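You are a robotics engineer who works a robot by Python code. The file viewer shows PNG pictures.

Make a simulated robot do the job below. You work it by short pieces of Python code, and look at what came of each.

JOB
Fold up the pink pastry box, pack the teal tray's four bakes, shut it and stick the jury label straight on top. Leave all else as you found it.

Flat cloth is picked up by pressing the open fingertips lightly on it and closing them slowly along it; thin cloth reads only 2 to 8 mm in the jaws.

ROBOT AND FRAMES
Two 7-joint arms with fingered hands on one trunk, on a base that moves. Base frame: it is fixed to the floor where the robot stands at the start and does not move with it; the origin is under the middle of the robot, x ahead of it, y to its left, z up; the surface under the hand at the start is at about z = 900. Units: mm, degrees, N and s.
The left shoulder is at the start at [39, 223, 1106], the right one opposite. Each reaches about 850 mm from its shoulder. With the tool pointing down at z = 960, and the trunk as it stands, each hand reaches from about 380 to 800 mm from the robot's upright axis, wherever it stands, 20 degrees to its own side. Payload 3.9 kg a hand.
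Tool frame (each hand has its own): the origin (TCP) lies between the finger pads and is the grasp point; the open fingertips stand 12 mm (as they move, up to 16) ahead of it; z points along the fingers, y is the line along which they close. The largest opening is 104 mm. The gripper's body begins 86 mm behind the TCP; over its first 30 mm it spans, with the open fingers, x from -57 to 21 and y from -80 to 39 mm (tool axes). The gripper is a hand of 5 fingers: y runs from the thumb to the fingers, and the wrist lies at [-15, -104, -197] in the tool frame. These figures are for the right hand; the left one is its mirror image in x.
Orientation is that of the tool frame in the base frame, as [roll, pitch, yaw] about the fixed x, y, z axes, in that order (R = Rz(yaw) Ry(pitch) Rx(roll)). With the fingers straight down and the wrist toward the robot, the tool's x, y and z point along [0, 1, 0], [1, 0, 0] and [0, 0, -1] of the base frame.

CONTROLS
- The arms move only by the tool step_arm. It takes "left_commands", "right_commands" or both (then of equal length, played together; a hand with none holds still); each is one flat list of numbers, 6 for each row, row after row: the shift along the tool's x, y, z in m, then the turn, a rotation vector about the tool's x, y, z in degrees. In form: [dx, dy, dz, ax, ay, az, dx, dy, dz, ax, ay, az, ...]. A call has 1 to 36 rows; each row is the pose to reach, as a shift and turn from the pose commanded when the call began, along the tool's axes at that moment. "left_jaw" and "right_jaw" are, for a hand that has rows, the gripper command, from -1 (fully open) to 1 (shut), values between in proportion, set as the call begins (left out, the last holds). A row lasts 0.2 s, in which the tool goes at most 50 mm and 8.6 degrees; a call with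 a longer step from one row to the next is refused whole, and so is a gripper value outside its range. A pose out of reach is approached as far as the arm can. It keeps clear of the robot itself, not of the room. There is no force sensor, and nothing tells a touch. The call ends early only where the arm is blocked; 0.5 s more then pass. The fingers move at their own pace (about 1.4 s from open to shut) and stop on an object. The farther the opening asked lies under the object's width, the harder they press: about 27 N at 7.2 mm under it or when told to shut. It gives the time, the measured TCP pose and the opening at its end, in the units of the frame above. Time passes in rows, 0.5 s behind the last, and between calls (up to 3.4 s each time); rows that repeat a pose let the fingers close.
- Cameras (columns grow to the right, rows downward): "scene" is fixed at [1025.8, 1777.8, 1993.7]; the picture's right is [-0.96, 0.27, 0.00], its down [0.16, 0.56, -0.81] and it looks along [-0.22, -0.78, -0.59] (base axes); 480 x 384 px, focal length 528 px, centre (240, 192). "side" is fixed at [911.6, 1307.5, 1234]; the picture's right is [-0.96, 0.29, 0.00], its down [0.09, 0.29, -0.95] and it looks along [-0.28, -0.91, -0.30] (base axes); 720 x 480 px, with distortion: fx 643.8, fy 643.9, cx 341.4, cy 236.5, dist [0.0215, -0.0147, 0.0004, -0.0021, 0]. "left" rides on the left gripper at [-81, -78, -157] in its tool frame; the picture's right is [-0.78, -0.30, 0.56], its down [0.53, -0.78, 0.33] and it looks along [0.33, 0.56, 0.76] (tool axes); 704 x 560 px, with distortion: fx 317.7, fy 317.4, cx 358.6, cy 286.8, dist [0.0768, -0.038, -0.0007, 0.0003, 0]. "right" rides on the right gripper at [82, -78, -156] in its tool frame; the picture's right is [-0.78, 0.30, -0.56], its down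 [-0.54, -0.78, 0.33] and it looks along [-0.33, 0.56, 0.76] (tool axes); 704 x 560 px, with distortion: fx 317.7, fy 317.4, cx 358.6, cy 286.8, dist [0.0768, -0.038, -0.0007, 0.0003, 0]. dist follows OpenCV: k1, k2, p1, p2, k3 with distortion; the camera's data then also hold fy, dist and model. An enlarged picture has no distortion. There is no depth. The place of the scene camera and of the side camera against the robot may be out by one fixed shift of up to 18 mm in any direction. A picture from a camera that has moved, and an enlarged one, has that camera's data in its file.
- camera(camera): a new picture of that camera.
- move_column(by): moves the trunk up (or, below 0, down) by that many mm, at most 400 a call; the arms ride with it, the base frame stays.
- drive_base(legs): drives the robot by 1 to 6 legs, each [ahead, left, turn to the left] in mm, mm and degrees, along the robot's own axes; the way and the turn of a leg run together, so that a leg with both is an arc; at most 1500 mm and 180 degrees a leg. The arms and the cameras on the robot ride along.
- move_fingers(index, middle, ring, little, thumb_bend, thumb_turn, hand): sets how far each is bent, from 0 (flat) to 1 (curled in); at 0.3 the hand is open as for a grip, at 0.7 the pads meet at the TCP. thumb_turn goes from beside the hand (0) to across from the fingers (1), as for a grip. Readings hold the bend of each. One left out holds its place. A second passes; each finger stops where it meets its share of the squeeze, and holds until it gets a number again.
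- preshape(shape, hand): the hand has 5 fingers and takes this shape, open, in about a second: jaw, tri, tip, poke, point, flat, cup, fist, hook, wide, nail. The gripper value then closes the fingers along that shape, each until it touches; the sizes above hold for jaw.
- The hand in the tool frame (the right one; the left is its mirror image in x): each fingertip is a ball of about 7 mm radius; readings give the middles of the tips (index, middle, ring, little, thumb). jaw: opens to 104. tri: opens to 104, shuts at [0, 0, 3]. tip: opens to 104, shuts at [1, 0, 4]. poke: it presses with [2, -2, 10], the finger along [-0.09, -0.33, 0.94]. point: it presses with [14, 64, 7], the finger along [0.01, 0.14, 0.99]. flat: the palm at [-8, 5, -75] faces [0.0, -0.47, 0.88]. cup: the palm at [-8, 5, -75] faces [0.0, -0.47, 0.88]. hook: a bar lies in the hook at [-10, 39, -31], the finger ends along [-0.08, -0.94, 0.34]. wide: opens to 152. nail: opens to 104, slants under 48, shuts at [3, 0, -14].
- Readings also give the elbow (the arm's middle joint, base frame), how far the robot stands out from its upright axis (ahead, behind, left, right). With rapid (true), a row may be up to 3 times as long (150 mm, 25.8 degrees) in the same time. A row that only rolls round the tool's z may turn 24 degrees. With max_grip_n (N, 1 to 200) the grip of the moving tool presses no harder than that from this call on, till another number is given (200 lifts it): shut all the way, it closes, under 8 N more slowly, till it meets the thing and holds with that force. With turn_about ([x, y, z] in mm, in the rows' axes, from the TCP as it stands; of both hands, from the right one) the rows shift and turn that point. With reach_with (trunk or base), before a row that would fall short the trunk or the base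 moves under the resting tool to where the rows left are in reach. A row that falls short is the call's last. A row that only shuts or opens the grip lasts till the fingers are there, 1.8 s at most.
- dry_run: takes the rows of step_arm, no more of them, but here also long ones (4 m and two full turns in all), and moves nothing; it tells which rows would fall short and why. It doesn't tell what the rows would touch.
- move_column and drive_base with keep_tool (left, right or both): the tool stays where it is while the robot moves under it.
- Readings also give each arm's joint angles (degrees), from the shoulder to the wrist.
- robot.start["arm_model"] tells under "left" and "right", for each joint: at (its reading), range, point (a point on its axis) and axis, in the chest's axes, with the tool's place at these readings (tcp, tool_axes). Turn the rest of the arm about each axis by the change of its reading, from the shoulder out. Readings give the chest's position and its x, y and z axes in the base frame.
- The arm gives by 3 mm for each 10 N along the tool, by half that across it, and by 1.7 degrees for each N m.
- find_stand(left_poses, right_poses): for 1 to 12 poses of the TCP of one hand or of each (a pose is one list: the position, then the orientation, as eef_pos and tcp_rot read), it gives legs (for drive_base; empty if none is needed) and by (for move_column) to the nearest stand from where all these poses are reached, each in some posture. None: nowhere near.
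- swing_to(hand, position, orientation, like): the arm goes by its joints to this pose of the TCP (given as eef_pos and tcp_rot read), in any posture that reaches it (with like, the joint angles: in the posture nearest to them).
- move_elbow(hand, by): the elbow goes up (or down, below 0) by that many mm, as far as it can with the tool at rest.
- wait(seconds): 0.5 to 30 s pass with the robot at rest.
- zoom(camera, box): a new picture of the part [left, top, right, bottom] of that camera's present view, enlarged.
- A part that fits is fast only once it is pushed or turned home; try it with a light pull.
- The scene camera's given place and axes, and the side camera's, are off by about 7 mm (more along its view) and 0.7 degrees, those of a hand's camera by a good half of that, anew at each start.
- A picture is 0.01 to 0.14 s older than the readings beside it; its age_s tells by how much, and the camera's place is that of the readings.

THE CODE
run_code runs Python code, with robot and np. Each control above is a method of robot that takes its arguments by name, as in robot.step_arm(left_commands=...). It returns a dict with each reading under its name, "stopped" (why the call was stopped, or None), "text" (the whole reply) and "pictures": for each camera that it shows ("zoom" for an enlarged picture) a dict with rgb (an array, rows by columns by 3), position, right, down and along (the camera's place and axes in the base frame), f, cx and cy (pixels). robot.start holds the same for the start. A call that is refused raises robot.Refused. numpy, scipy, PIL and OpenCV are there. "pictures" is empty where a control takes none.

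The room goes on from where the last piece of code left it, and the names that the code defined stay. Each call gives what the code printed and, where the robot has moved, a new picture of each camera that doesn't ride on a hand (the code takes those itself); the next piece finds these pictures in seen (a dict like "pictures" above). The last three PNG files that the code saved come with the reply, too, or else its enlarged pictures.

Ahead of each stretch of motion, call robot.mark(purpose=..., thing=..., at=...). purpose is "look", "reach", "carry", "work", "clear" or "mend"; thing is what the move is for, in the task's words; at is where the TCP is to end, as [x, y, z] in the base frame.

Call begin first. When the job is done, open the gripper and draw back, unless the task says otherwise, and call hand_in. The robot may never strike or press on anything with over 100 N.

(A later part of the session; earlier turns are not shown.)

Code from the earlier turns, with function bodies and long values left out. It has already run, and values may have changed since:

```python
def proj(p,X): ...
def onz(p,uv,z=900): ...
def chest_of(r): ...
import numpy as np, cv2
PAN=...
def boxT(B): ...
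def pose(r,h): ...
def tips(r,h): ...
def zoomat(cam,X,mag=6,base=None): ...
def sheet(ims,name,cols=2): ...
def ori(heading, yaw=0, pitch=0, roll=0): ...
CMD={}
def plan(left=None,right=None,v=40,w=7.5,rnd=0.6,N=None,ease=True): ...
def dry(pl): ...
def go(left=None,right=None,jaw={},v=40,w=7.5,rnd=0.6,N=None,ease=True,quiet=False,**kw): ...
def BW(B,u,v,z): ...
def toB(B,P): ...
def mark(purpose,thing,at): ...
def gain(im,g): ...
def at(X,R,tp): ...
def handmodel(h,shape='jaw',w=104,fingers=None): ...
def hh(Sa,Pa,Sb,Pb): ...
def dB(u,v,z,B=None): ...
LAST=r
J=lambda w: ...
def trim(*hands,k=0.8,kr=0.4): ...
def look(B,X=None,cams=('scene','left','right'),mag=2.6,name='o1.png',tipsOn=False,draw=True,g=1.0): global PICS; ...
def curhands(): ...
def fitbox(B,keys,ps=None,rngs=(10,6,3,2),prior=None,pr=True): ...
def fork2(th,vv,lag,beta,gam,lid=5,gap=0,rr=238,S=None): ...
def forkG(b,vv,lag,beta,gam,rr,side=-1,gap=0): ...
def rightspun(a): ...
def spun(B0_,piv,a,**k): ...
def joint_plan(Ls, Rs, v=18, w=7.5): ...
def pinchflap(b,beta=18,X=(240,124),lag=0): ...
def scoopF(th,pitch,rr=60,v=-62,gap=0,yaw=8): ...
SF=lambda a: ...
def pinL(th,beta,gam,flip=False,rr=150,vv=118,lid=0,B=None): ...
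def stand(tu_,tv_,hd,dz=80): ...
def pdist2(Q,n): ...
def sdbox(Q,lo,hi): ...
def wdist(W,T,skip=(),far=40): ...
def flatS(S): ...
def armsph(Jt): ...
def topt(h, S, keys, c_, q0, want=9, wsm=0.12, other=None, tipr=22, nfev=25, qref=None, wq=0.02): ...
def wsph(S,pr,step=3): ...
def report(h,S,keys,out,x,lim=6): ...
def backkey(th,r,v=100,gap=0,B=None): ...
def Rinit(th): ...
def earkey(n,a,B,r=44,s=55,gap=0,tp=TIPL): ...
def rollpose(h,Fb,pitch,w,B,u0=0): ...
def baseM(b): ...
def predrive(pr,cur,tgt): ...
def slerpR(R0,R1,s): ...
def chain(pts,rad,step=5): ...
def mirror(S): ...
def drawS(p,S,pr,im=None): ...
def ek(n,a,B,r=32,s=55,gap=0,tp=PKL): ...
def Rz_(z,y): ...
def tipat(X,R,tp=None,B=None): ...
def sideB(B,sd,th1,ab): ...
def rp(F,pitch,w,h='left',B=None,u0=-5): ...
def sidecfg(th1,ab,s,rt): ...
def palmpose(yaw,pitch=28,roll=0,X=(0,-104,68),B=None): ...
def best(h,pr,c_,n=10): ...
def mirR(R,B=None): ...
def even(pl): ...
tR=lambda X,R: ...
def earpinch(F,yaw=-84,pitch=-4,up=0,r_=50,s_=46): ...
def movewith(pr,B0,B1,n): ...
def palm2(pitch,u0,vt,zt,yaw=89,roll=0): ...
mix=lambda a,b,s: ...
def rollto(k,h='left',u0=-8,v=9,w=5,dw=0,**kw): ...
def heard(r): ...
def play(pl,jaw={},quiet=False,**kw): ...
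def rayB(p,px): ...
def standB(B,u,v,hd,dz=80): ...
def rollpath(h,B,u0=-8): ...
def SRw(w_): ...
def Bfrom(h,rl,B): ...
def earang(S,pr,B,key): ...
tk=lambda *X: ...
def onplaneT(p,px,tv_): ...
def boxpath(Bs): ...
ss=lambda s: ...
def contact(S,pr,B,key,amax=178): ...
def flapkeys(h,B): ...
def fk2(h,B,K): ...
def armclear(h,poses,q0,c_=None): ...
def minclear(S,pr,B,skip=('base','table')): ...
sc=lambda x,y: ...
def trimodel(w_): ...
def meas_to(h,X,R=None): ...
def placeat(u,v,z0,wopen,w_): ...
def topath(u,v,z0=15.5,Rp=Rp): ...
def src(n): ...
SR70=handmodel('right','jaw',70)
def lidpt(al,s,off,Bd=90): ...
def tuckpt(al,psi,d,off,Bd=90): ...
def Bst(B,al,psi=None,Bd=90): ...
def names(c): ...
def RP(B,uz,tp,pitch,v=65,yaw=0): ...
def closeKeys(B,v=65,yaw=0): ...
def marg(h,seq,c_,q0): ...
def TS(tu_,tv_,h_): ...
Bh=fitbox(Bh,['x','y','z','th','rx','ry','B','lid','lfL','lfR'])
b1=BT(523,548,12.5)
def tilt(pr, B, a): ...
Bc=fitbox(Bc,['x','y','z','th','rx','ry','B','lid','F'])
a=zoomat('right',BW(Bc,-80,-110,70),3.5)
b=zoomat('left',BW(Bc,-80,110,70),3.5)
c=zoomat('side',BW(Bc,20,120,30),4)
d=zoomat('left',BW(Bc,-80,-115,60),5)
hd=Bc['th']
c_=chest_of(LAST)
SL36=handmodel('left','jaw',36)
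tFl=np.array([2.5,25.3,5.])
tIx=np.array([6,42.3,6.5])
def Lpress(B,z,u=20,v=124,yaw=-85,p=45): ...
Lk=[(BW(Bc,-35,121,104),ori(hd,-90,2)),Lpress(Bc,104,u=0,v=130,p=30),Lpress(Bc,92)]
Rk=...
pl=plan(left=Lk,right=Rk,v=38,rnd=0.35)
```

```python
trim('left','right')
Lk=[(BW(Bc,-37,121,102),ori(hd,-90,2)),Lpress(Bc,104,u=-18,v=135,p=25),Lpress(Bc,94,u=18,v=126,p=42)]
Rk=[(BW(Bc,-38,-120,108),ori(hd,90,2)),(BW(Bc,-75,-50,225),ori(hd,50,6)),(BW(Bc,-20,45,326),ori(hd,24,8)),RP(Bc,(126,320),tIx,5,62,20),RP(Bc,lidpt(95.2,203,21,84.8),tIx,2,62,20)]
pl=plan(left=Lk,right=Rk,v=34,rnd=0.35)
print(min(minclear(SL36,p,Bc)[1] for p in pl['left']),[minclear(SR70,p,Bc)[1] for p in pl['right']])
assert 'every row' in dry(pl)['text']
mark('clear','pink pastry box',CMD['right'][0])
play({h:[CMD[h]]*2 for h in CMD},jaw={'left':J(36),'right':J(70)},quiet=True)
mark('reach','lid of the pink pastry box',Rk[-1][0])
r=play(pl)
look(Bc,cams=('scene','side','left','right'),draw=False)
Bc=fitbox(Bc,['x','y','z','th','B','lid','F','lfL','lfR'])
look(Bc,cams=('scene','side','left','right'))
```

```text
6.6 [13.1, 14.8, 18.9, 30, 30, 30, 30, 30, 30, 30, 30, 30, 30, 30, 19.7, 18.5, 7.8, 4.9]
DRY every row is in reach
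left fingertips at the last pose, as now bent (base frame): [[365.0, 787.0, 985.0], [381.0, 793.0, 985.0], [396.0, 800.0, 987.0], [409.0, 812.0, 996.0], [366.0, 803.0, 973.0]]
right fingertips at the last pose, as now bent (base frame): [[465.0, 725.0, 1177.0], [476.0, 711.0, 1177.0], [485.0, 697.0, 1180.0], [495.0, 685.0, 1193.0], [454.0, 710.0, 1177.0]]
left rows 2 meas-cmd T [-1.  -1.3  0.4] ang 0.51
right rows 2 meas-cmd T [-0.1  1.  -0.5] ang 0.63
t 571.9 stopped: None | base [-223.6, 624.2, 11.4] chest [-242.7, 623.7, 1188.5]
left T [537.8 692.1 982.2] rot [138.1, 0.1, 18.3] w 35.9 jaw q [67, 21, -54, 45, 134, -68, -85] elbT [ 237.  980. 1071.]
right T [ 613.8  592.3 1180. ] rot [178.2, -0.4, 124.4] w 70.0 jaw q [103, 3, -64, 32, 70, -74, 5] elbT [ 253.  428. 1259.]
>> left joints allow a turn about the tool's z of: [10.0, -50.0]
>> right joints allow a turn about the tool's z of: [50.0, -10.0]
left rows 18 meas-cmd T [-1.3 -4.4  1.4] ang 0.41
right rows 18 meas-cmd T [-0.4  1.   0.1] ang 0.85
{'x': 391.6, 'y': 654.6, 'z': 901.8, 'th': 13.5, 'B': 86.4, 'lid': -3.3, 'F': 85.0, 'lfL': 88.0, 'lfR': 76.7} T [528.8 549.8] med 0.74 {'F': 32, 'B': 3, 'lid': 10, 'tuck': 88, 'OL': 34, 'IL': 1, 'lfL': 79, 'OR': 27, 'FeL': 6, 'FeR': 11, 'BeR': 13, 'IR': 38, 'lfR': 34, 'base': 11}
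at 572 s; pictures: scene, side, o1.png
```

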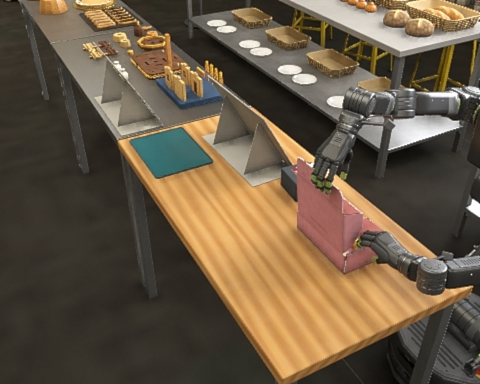

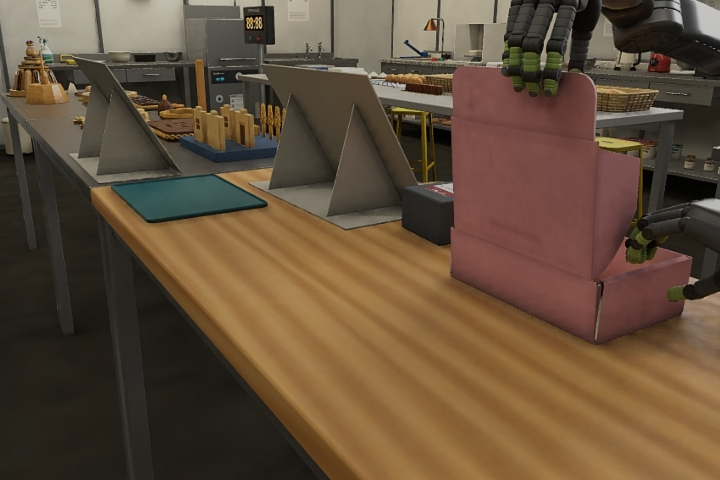

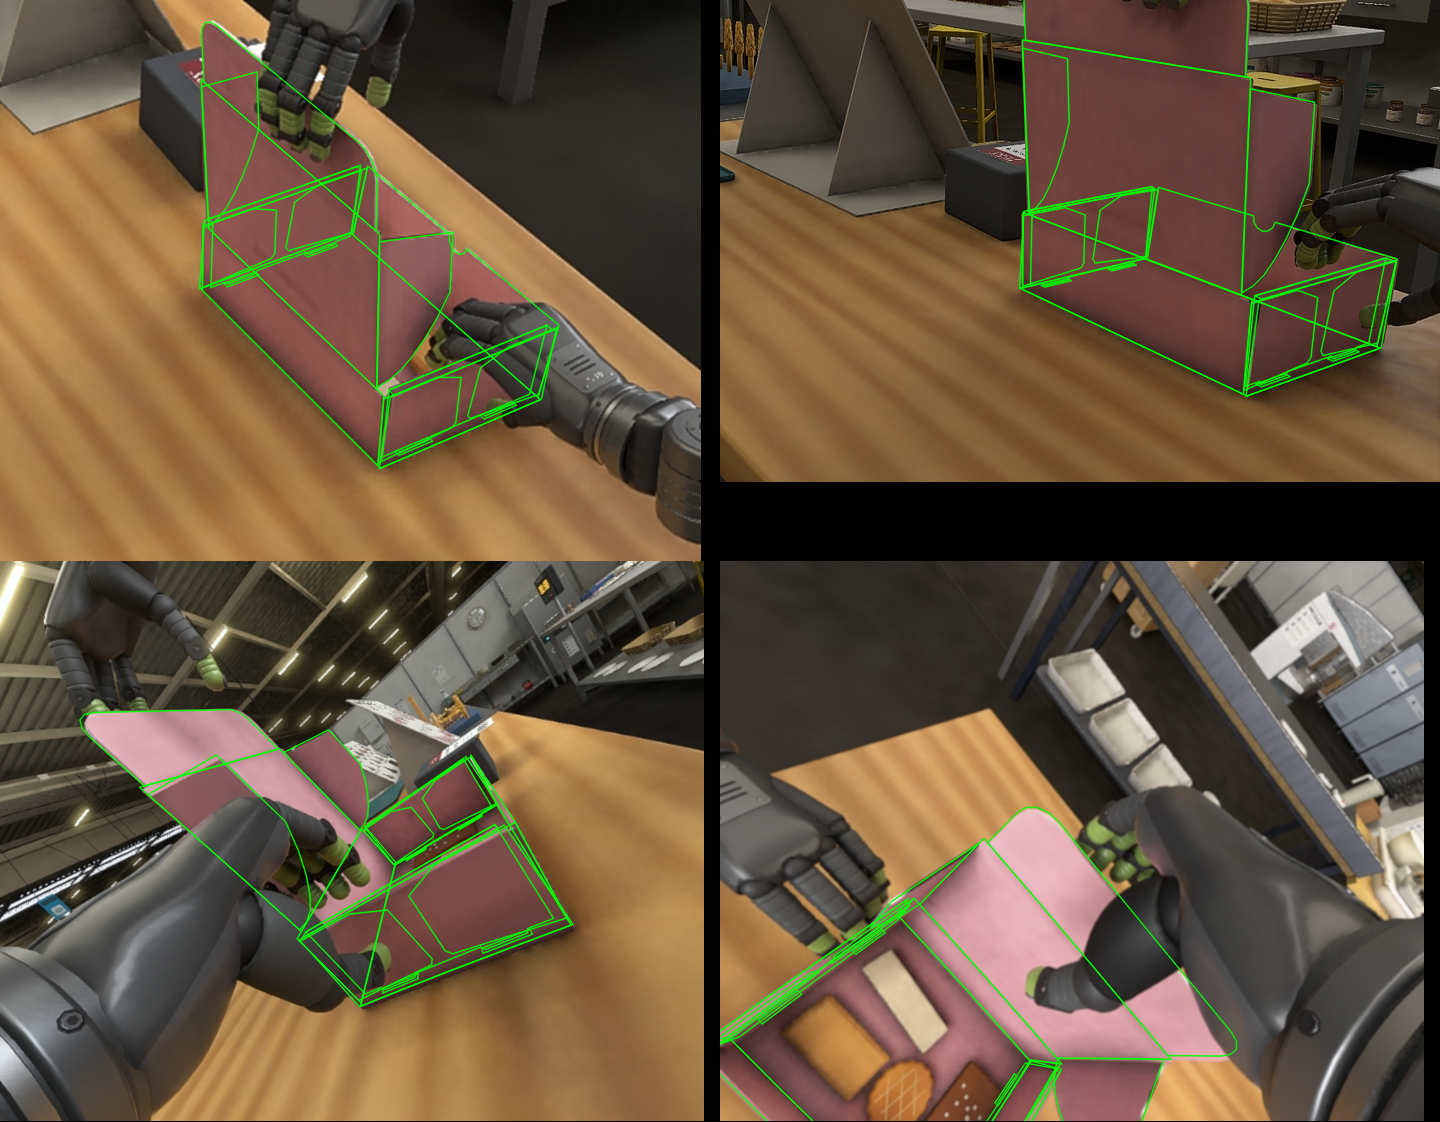

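```python
print([toB(Bc,t).round(1).tolist() for t in tips(LAST,'left')]); print([toB(Bc,t).round(1).tolist() for t in tips(LAST,'right')])
Bt=fitbox(dict(Bc,lfR=83,B=85,lid=-1),['x','y','z','th','B','lid','F','lfL','lfR'],rngs=(5,3,2))
def drawB(p,B,pts=()):
    im=np.ascontiguousarray(p['rgb']).copy(); T=boxT(B)
    for n,(Rp,t) in T.items():
        P=[Rp@np.array([*q,0])+t for q in PAN[n][3]]
        uv=np.array([proj(p,x) for x in P]).reshape(-1,2)
        if np.all(np.abs(uv)<5000): cv2.polylines(im,[np.int32(uv*8)],True,(0,255,0),1,cv2.LINE_AA,3)
    for x in pts:
        uv=np.ravel(proj(p,x)); cv2.circle(im,(int(uv[0]),int(uv[1])),3,(255,0,0),-1)
    return im
import cv2
a=zoomat('right',BW(Bc,50,-112,150),3); b=zoomat('right',BW(Bc,30,122,85),4); c=zoomat('side',BW(Bc,30,122,85),5); d=zoomat('left',BW(Bc,60,-112,160),5)
sheet([drawB(a,Bt),drawB(b,Bt,tips(LAST,'left')),drawB(c,Bt,tips(LAST,'left')),drawB(d,Bt)],'o2.png')
```

```text
[[6.2, 120.9, 94.5], [23.2, 121.7, 94.3], [39.2, 124.7, 97.2], [53.0, 134.3, 108.0], [8.9, 159.5, 61.0]]
[[122.6, 62.7, 275.9], [129.1, 47.1, 275.4], [134.5, 31.3, 278.5], [138.9, 17.6, 291.1], [45.3, 27.4, 273.1]]
{'x': 391.6, 'y': 654.4, 'z': 901.6, 'th': 13.5, 'B': 86.2, 'lid': -3.0, 'F': 85.2, 'lfL': 87.9, 'lfR': 77.2} T [528.7 549.6] med 0.65 {'F': 32, 'B': 3, 'lid': 10, 'tuck': 88, 'OL': 34, 'IL': 1, 'lfL': 79, 'OR': 26, 'FeL': 7, 'FeR': 9, 'BeR': 13, 'IR': 38, 'lfR': 34, 'base': 11}
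at 572 s; pictures: o2.png
```

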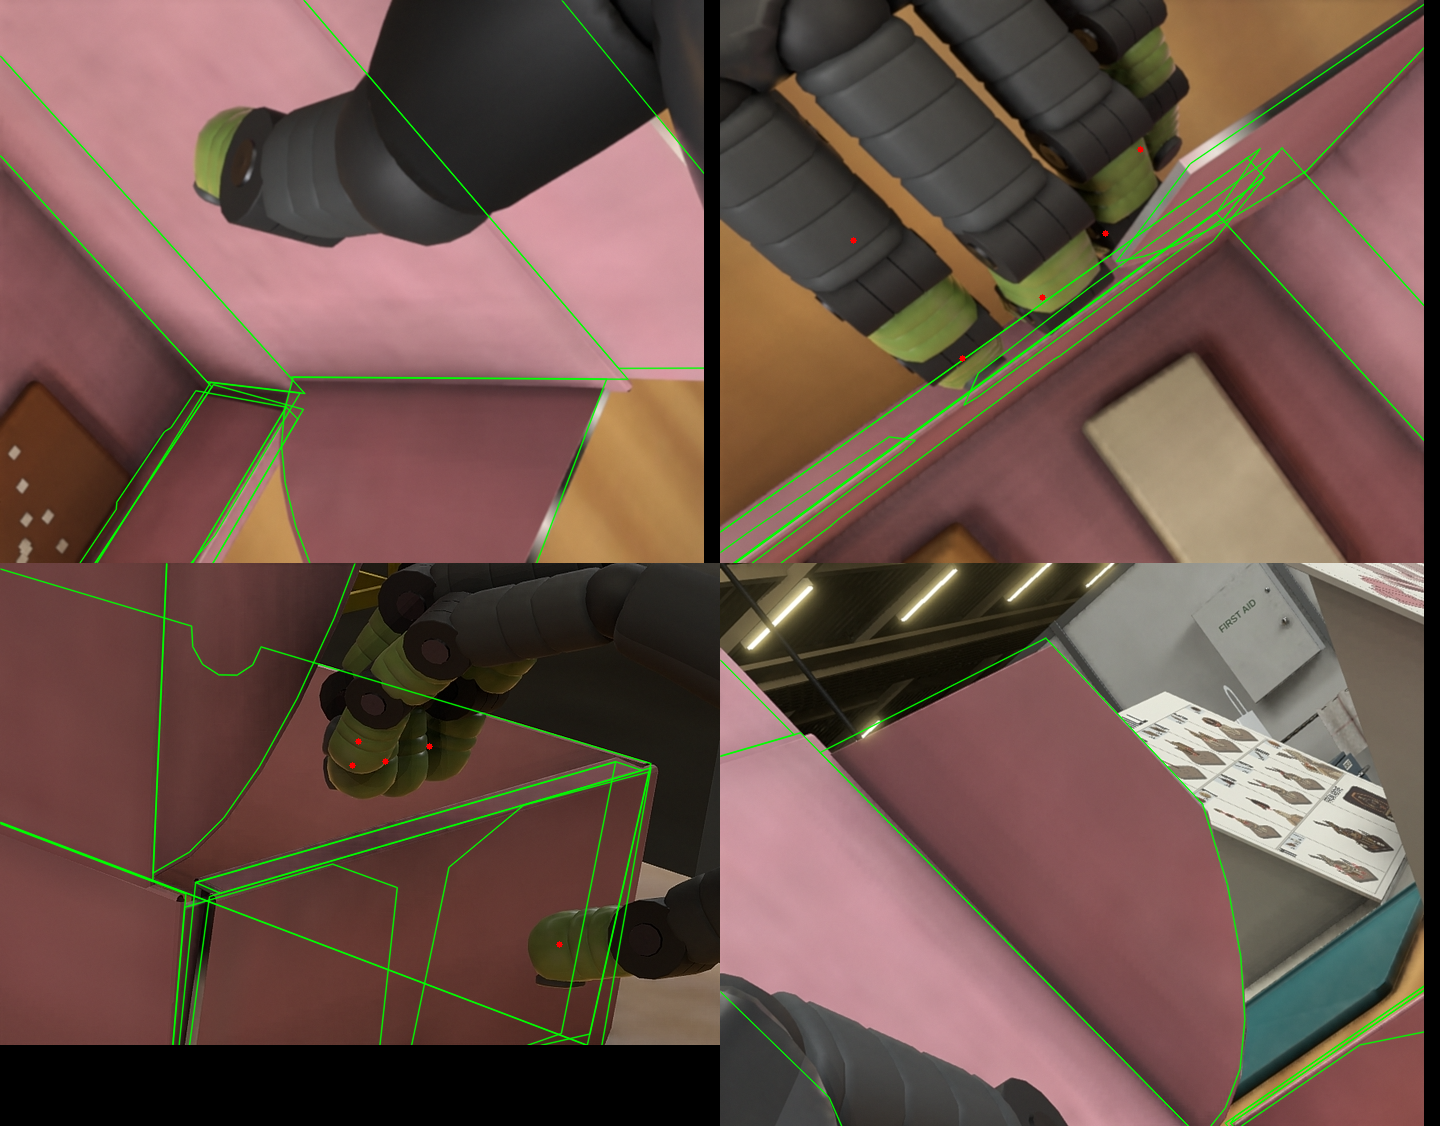

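```python
Bc=dict(Bt,B=85,lid=-1.5,lfR=81); Bc['z']=900.; hd=Bc['th']
Lt=(CMD['left'][0]+dB(0,4,-17.5,Bc),CMD['left'][1])
Rt=(CMD['right'][0]+dB(-4,0,0,Bc),CMD['right'][1])
mark('work','hold the box by its left wall',Lt[0])
r=go(left=[Lt],right=[Rt],v=7)
print([toB(Bc,t).round(1).tolist() for t in tips(LAST,'left')],LAST['left_bend'])
b=zoomat('right',BW(Bc,30,122,85),4); c=zoomat('side',BW(Bc,30,122,60),4)
sheet([drawB(b,Bc,tips(LAST,'left')),drawB(c,Bc,tips(LAST,'left'))],'o2.png')
```

```text
t 572.9 stopped: None | base [-223.6, 624.2, 11.4] chest [-244.9, 623.6, 1188.4]
left T [538.7 698.6 965.8] rot [137.8, 0.1, 18.2] w 36.7 jaw q [66, 20, -54, 42, 134, -69, -87] elbT [ 236.  976. 1066.]
right T [ 606.7  593.4 1180.1] rot [178.0, -0.1, 124.3] w 70.0 jaw q [102, 4, -64, 36, 70, -75, 7] elbT [ 254.  419. 1256.]
>> left joints allow a turn about the tool's z of: [10.0, -50.0]
>> right joints allow a turn about the tool's z of: [50.0, -20.0]
left rows 4 meas-cmd T [-0.3 -1.8  2.5] ang 0.53
right rows 4 meas-cmd T [-3.5  2.1  0.2] ang 0.63
[[7.3, 126.6, 79.9], [24.4, 127.8, 79.5], [40.2, 131.5, 82.6], [54.1, 141.1, 93.4], [10.0, 166.1, 46.3]] [0.55, 0.55, 0.56, 0.57, 0.55, 1.0]
at 573 s; pictures: scene, side, o2.png
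```

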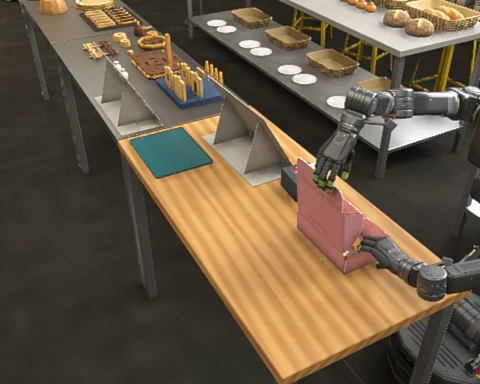

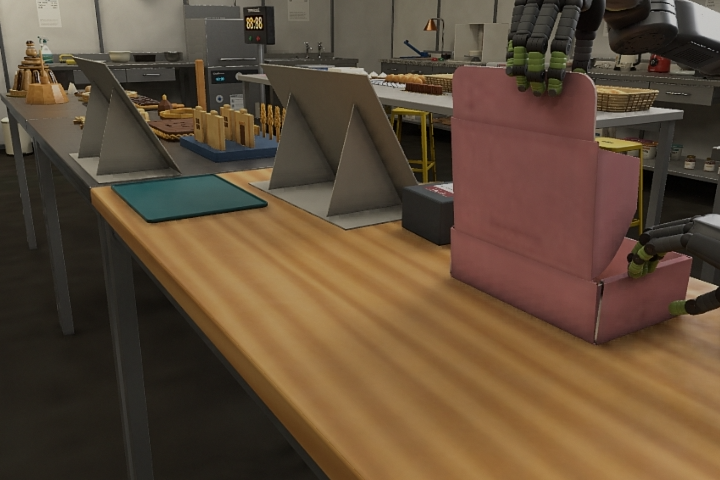

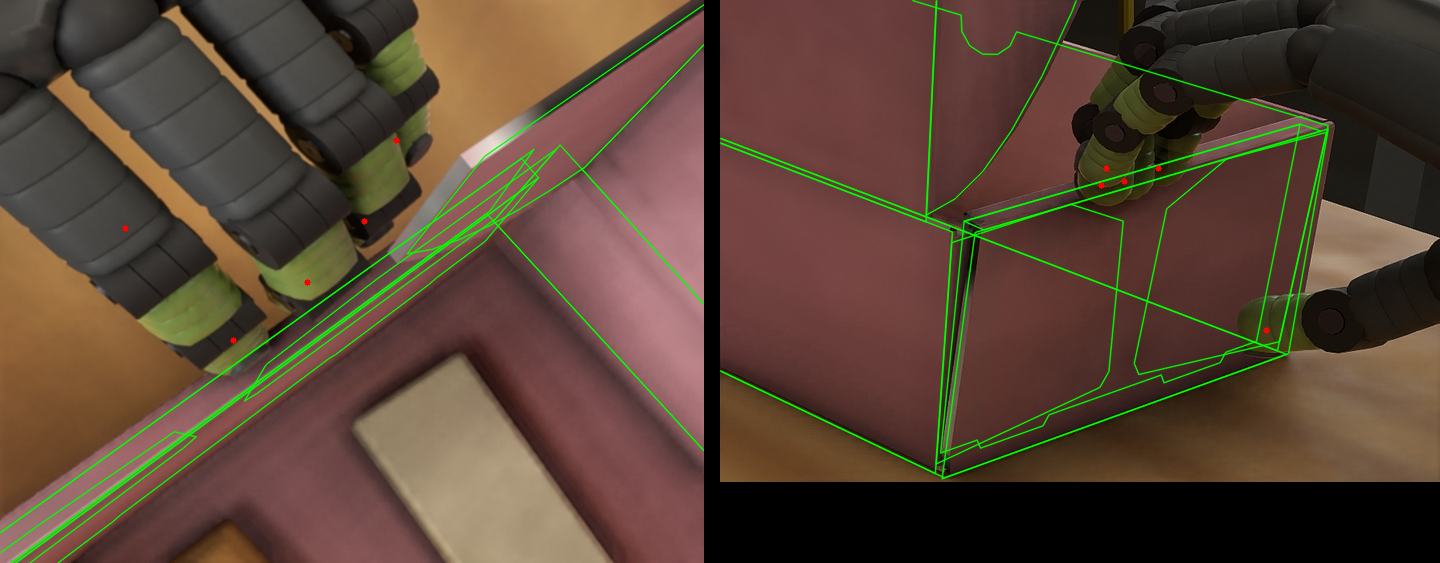

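```python
P0,R0=CMD['left']
r=play({'left':[(P0+dB(0,-1,4,Bc),R0),(P0+dB(0,-4.5,5,Bc),R0),(P0+dB(0,-4.5,1,Bc),R0),(P0+dB(0,-4,-3,Bc),R0)]})
print([toB(Bc,t).round(1).tolist() for t in tips(LAST,'left')],LAST['left_bend'])
b=zoomat('right',BW(Bc,30,122,85),4); c=zoomat('side',BW(Bc,30,122,60),4)
sheet([drawB(b,Bc,tips(LAST,'left')),drawB(c,Bc,tips(LAST,'left'))],'o2.png')
```

```text
t 574.1 stopped: None | base [-223.7, 624.3, 11.4] chest [-244.8, 623.7, 1188.4]
left T [537.2 694.8 965.2] rot [137.6, 0.0, 18.2] w 38.4 jaw q [66, 20, -53, 41, 133, -69, -88] elbT [ 237.  973. 1062.]
right T [ 606.8  593.8 1180.1] rot [178.0, -0.1, 124.3] w 70.0 jaw q [102, 4, -64, 36, 70, -75, 7] elbT [ 253.  422. 1258.]
>> left joints allow a turn about the tool's z of: [10.0, -50.0]
left rows 4 meas-cmd T [-1.9 -1.7  4.9] ang 0.63
[[5.7, 122.8, 79.4], [22.8, 124.0, 79.0], [38.6, 127.7, 82.1], [52.5, 137.3, 92.9], [8.5, 162.2, 45.6]] [0.55, 0.56, 0.56, 0.57, 0.55, 1.0]
at 574 s; pictures: scene, side, o2.png
```

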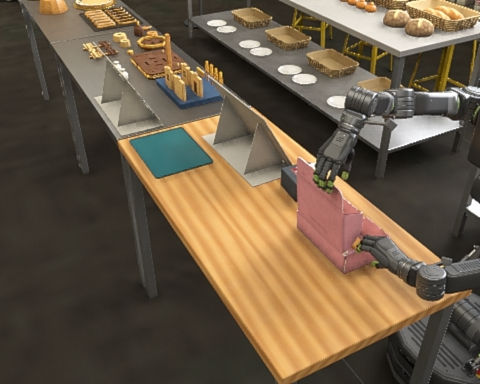

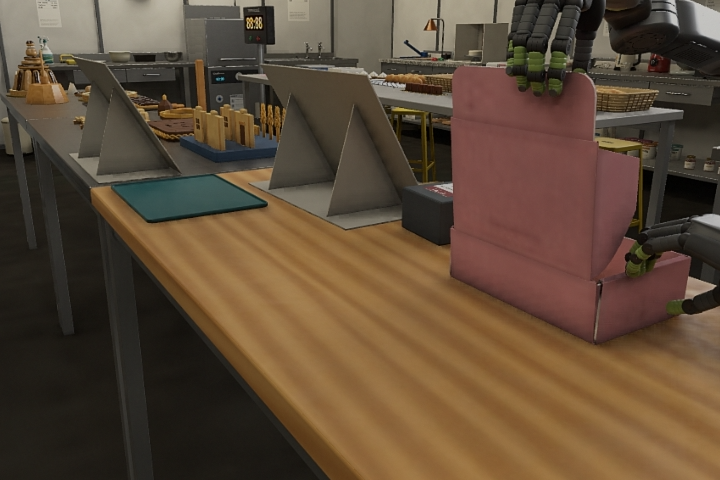

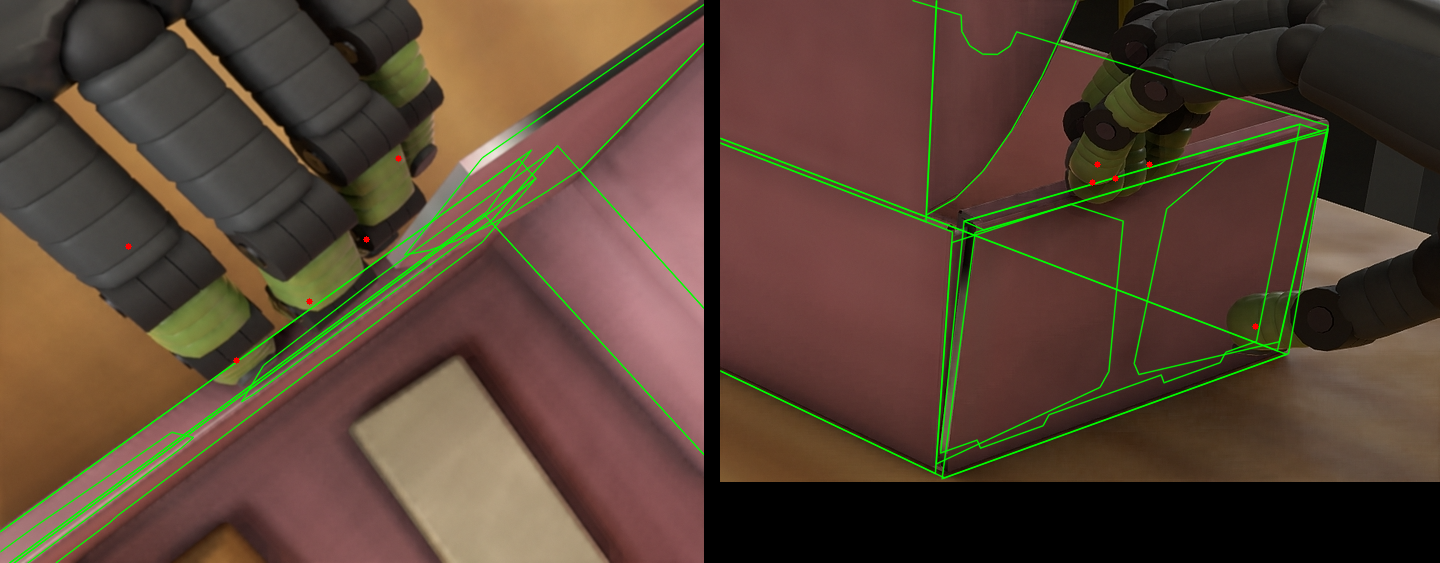

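```python
b=zoomat('right',BW(Bc,62,114,80),8); print(toB(Bc,b['position']).round())
c=zoomat('side',BW(Bc,75,118,76),9); d=zoomat('scene',BW(Bc,65,118,76),12); e=zoomat('right',BW(Bc,62,-114,80),6)
sheet([gain(b['rgb'],1.3) if False else b['rgb'],c['rgb'],d['rgb'],e['rgb']],'o2.png')
```

```text
[-23.  88. 438.]
at 574 s; pictures: o2.png
```

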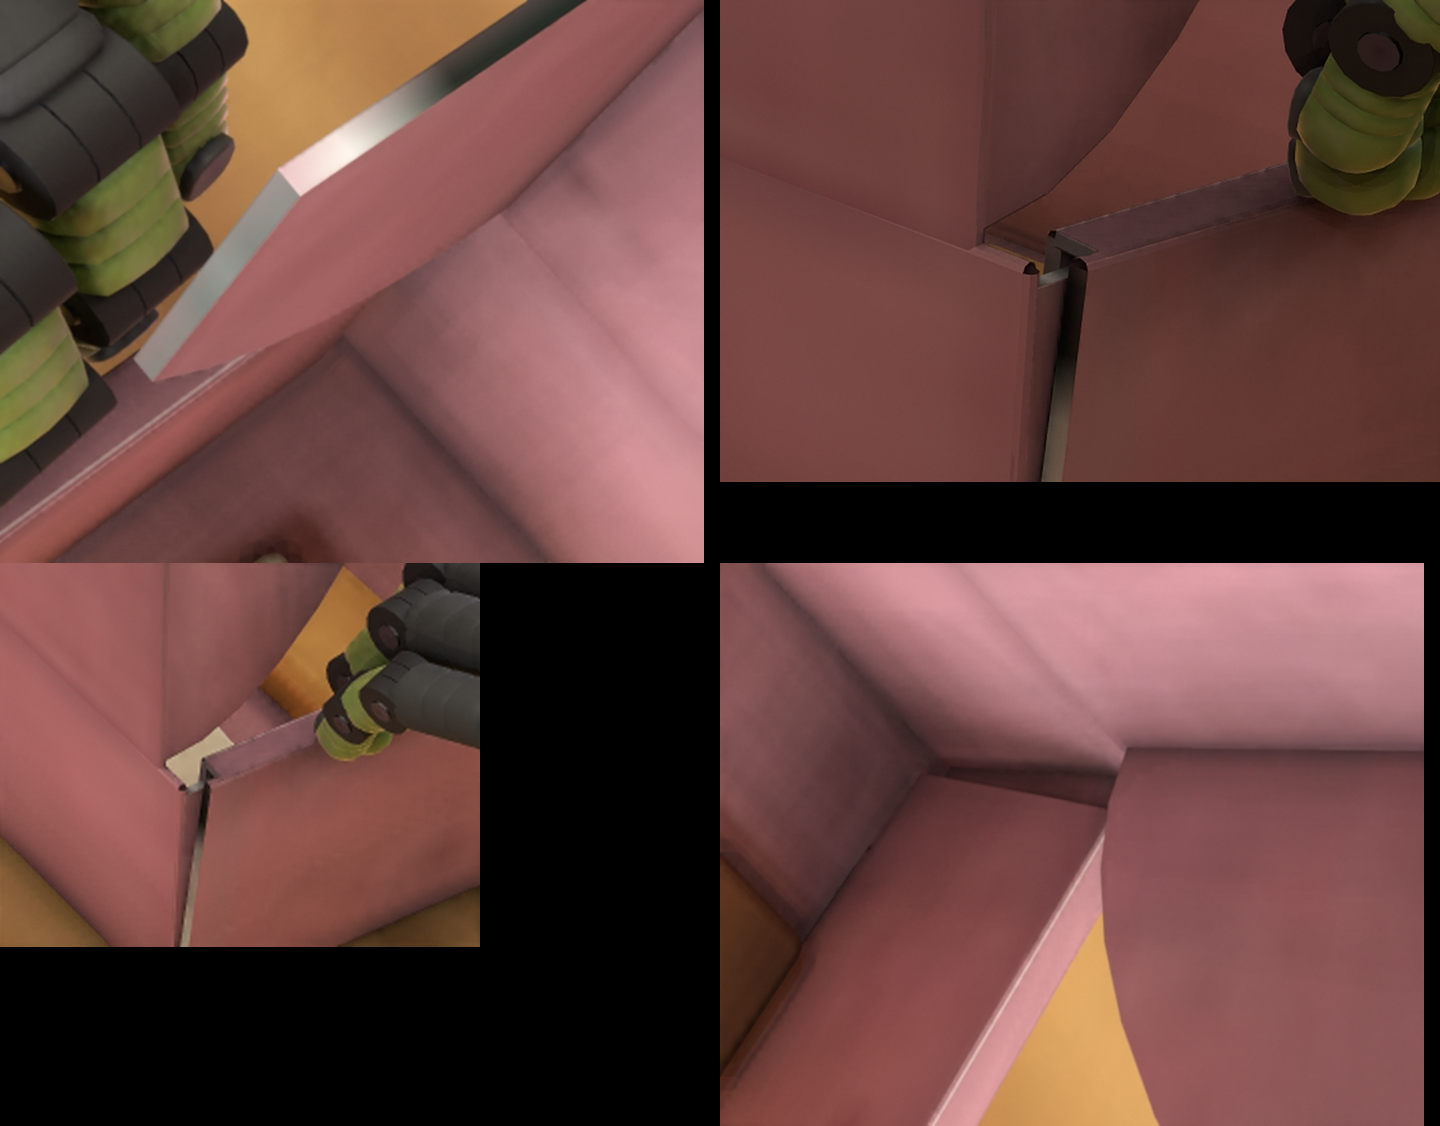

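```python
for nm,uv,z in(('inner',(0,547),75),('inner',(255,359),75),('white',(0,533),76),('outer',(103,374),76),('root',(500,213),75),('floor',(342,345),2.3),('floor',(65,560),2.3)):
    print(nm,toB(Bc,onz(b,uv,900+z)).round(1))
for nm,uv,z in(('inner',(1085-720,868-563),76),('inner',(935-720,1120-563),76),('outer',(985-720,1120-563),76),('root',(1126-720,747-563),75)):
    print(nm,toB(Bc,onz(e,uv,900+z)).round(1))
# flap corners by intersecting with their known heights
for nm,uv,z in(('flap tip in',(300,197),75+124.6+6),('flap knee in',(157,380),75+66.3+6.5)):
    print(nm,toB(Bc,onz(b,uv,900+z)).round(1))
```

```text
inner [ 18.  113.9  75. ]
inner [ 49.8 113.7  75. ]
white [ 18.8 115.1  76. ]
outer [ 36.8 122.9  76. ]
root [ 82. 110.  75.]
floor [ 74.1 113.    2.3]
floor [ 30.6 112.5   2.3]
inner [  63.1 -117.9   76. ]
inner [  21.4 -117.8   76. ]
outer [  26.4 -125.6   76. ]
root [  82.1 -113.1   75. ]
flap tip in [ 33.7 112.5 205.6]
flap knee in [ 27.9 112.4 147.8]
at 574 s; pictures: none, as the robot has not moved
```

```python
off=pose(LAST,'right')[0]-CMD['right'][0]; print(off)
als=[93,88,81,73,66,60,55,51,49]
pl={'right':[RP(Bc,lidpt(al,202,np.interp(al,[70,93],[8.5,13]),np.interp(al,[80,95],[90,85])),tIx,np.interp(al,[0,20,40,60,93],[-4,0,5,6,2]),62,20) for al in als]}
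print([toB(Bc,p[0]).round().tolist() for p in pl['right']], toB(Bc,CMD['right'][0]).round())
print([contact(SR70,p,dict(Bc,B=90,lid=0),'lid') if False else minclear(SR70,p,Bst(Bc,al,None,np.interp(al,[80,95],[90,85]))) for p,al in zip(pl['right'],als)])
mark('work','shut the lid',pl['right'][-1][0])
r=play(pl)
Bc=Bst(Bc,50)
look(Bc,cams=('scene','side','left','right'))
```

```text
[-3.9  1.7  0.2]
[[71.0, 42.0, 281.0], [50.0, 42.0, 282.0], [21.0, 42.0, 280.0], [-9.0, 42.0, 274.0], [-33.0, 42.0, 266.0], [-52.0, 42.0, 256.0], [-68.0, 42.0, 248.0], [-79.0, 42.0, 240.0], [-85.0, 42.0, 235.0]] [ 82.  41. 280.]
[('index/tuck', -2.5), ('index/tuck', -1.8), ('index/tuck', -0.8), ('index/tuck', -0.4), ('index/tuck', -0.4), ('index/tuck', -0.5), ('index/tuck', -0.5), ('index/tuck', -0.5), ('index/tuck', -0.6)]
t 576.5 stopped: None | base [-223.6, 624.2, 11.4] chest [-245.2, 622.5, 1190.3]
left T [537.3 693.1 965.9] rot [137.5, 0.0, 18.2] w 36.9 jaw q [66, 19, -53, 40, 134, -69, -88] elbT [ 238.  967. 1065.]
right T [ 440.9  590.5 1137.2] rot [174.6, -0.3, 123.9] w 68.7 jaw q [92, 31, -66, 102, 65, -84, 45] elbT [ 218.  280. 1196.]
>> right joints allow a turn about the tool's z of: [150.0, -120.0]
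right rows 9 meas-cmd T [-2.6 -0.   1.8] ang 0.49
at 576 s; pictures: scene, side, o1.png
```

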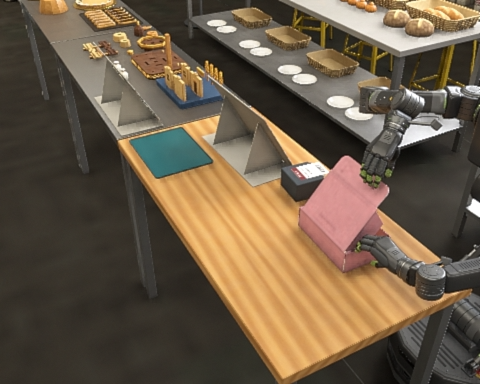

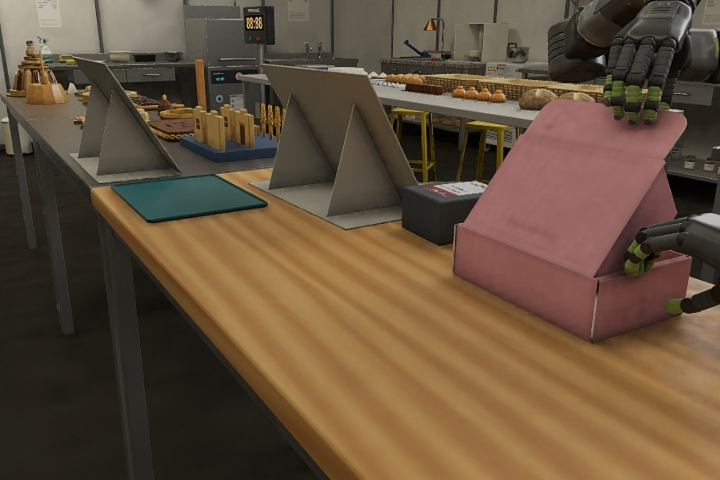

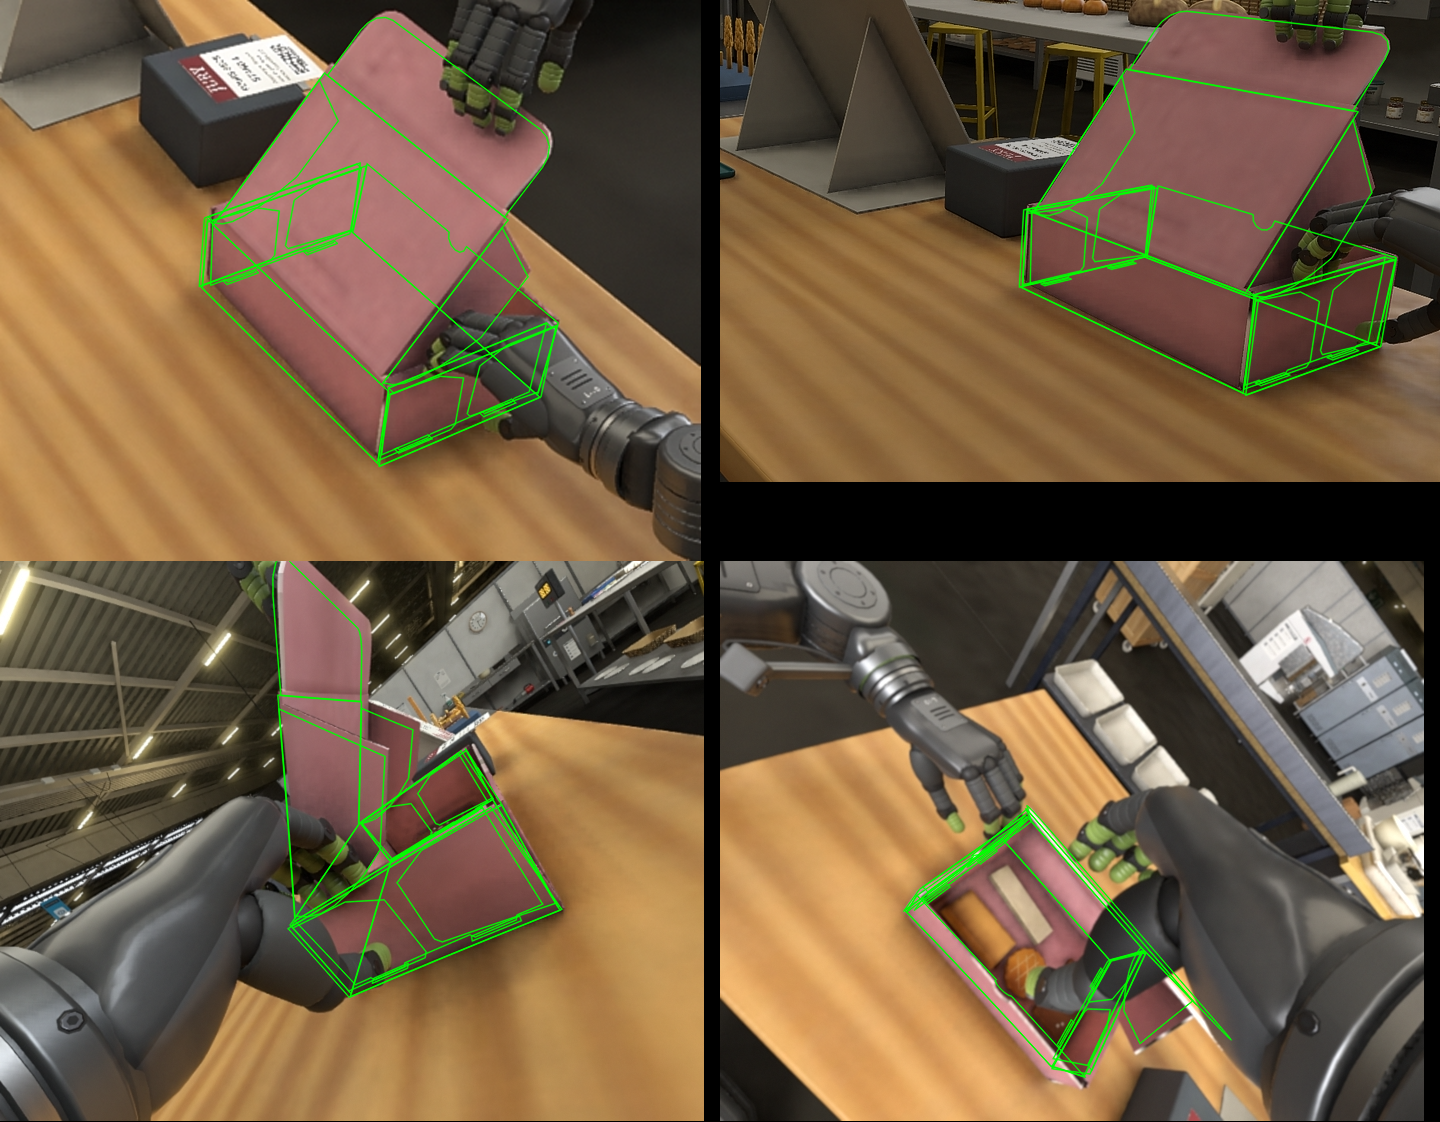

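```python
Bc=fitbox(dict(Bc,th=Bc['th']-2),['x','y','z','th','rx','ry','B','lid','tuck','F'])
print([toB(Bc,t).round(1).tolist() for t in tips(LAST,'left')]); print([toB(Bc,t).round(1).tolist() for t in tips(LAST,'right')])
look(Bc,cams=('scene','side','left','right'))
b=zoomat('right',BW(Bc,10,-114,85),5); c=zoomat('side',BW(Bc,30,118,90),6); d=zoomat('left',BW(Bc,0,-114,85),5); e=zoomat('right',BW(Bc,10,114,85),6)
sheet([b['rgb'],c['rgb'],d['rgb'],e['rgb']],'o2.png')
```

```text
{'x': 385.0, 'y': 648.9, 'z': 903.0, 'th': 11.5, 'rx': 0.0, 'ry': 1.7, 'B': 92.3, 'lid': 38.8, 'tuck': 1.6, 'F': 87.3} T [521.1 545.7] med 0.26 {'F': 36, 'B': 3, 'lid': 9, 'tuck': 77, 'OL': 40, 'IL': 20, 'lfL': 58, 'OR': 24, 'FeL': 7, 'BeL': 1, 'FeR': 8, 'BeR': 2, 'IR': 12, 'lfR': 41, 'base': 7}
[[9.5, 126.5, 77.6], [25.8, 126.6, 76.1], [41.9, 131.4, 79.8], [55.4, 141.6, 90.6], [10.6, 164.9, 43.2]]
[[-46.2, 63.2, 234.2], [-37.5, 49.3, 234.0], [-31.9, 33.5, 237.1], [-26.8, 18.0, 249.7], [-120.6, 27.6, 226.4]]
at 576 s; pictures: o1.png, o2.png
```

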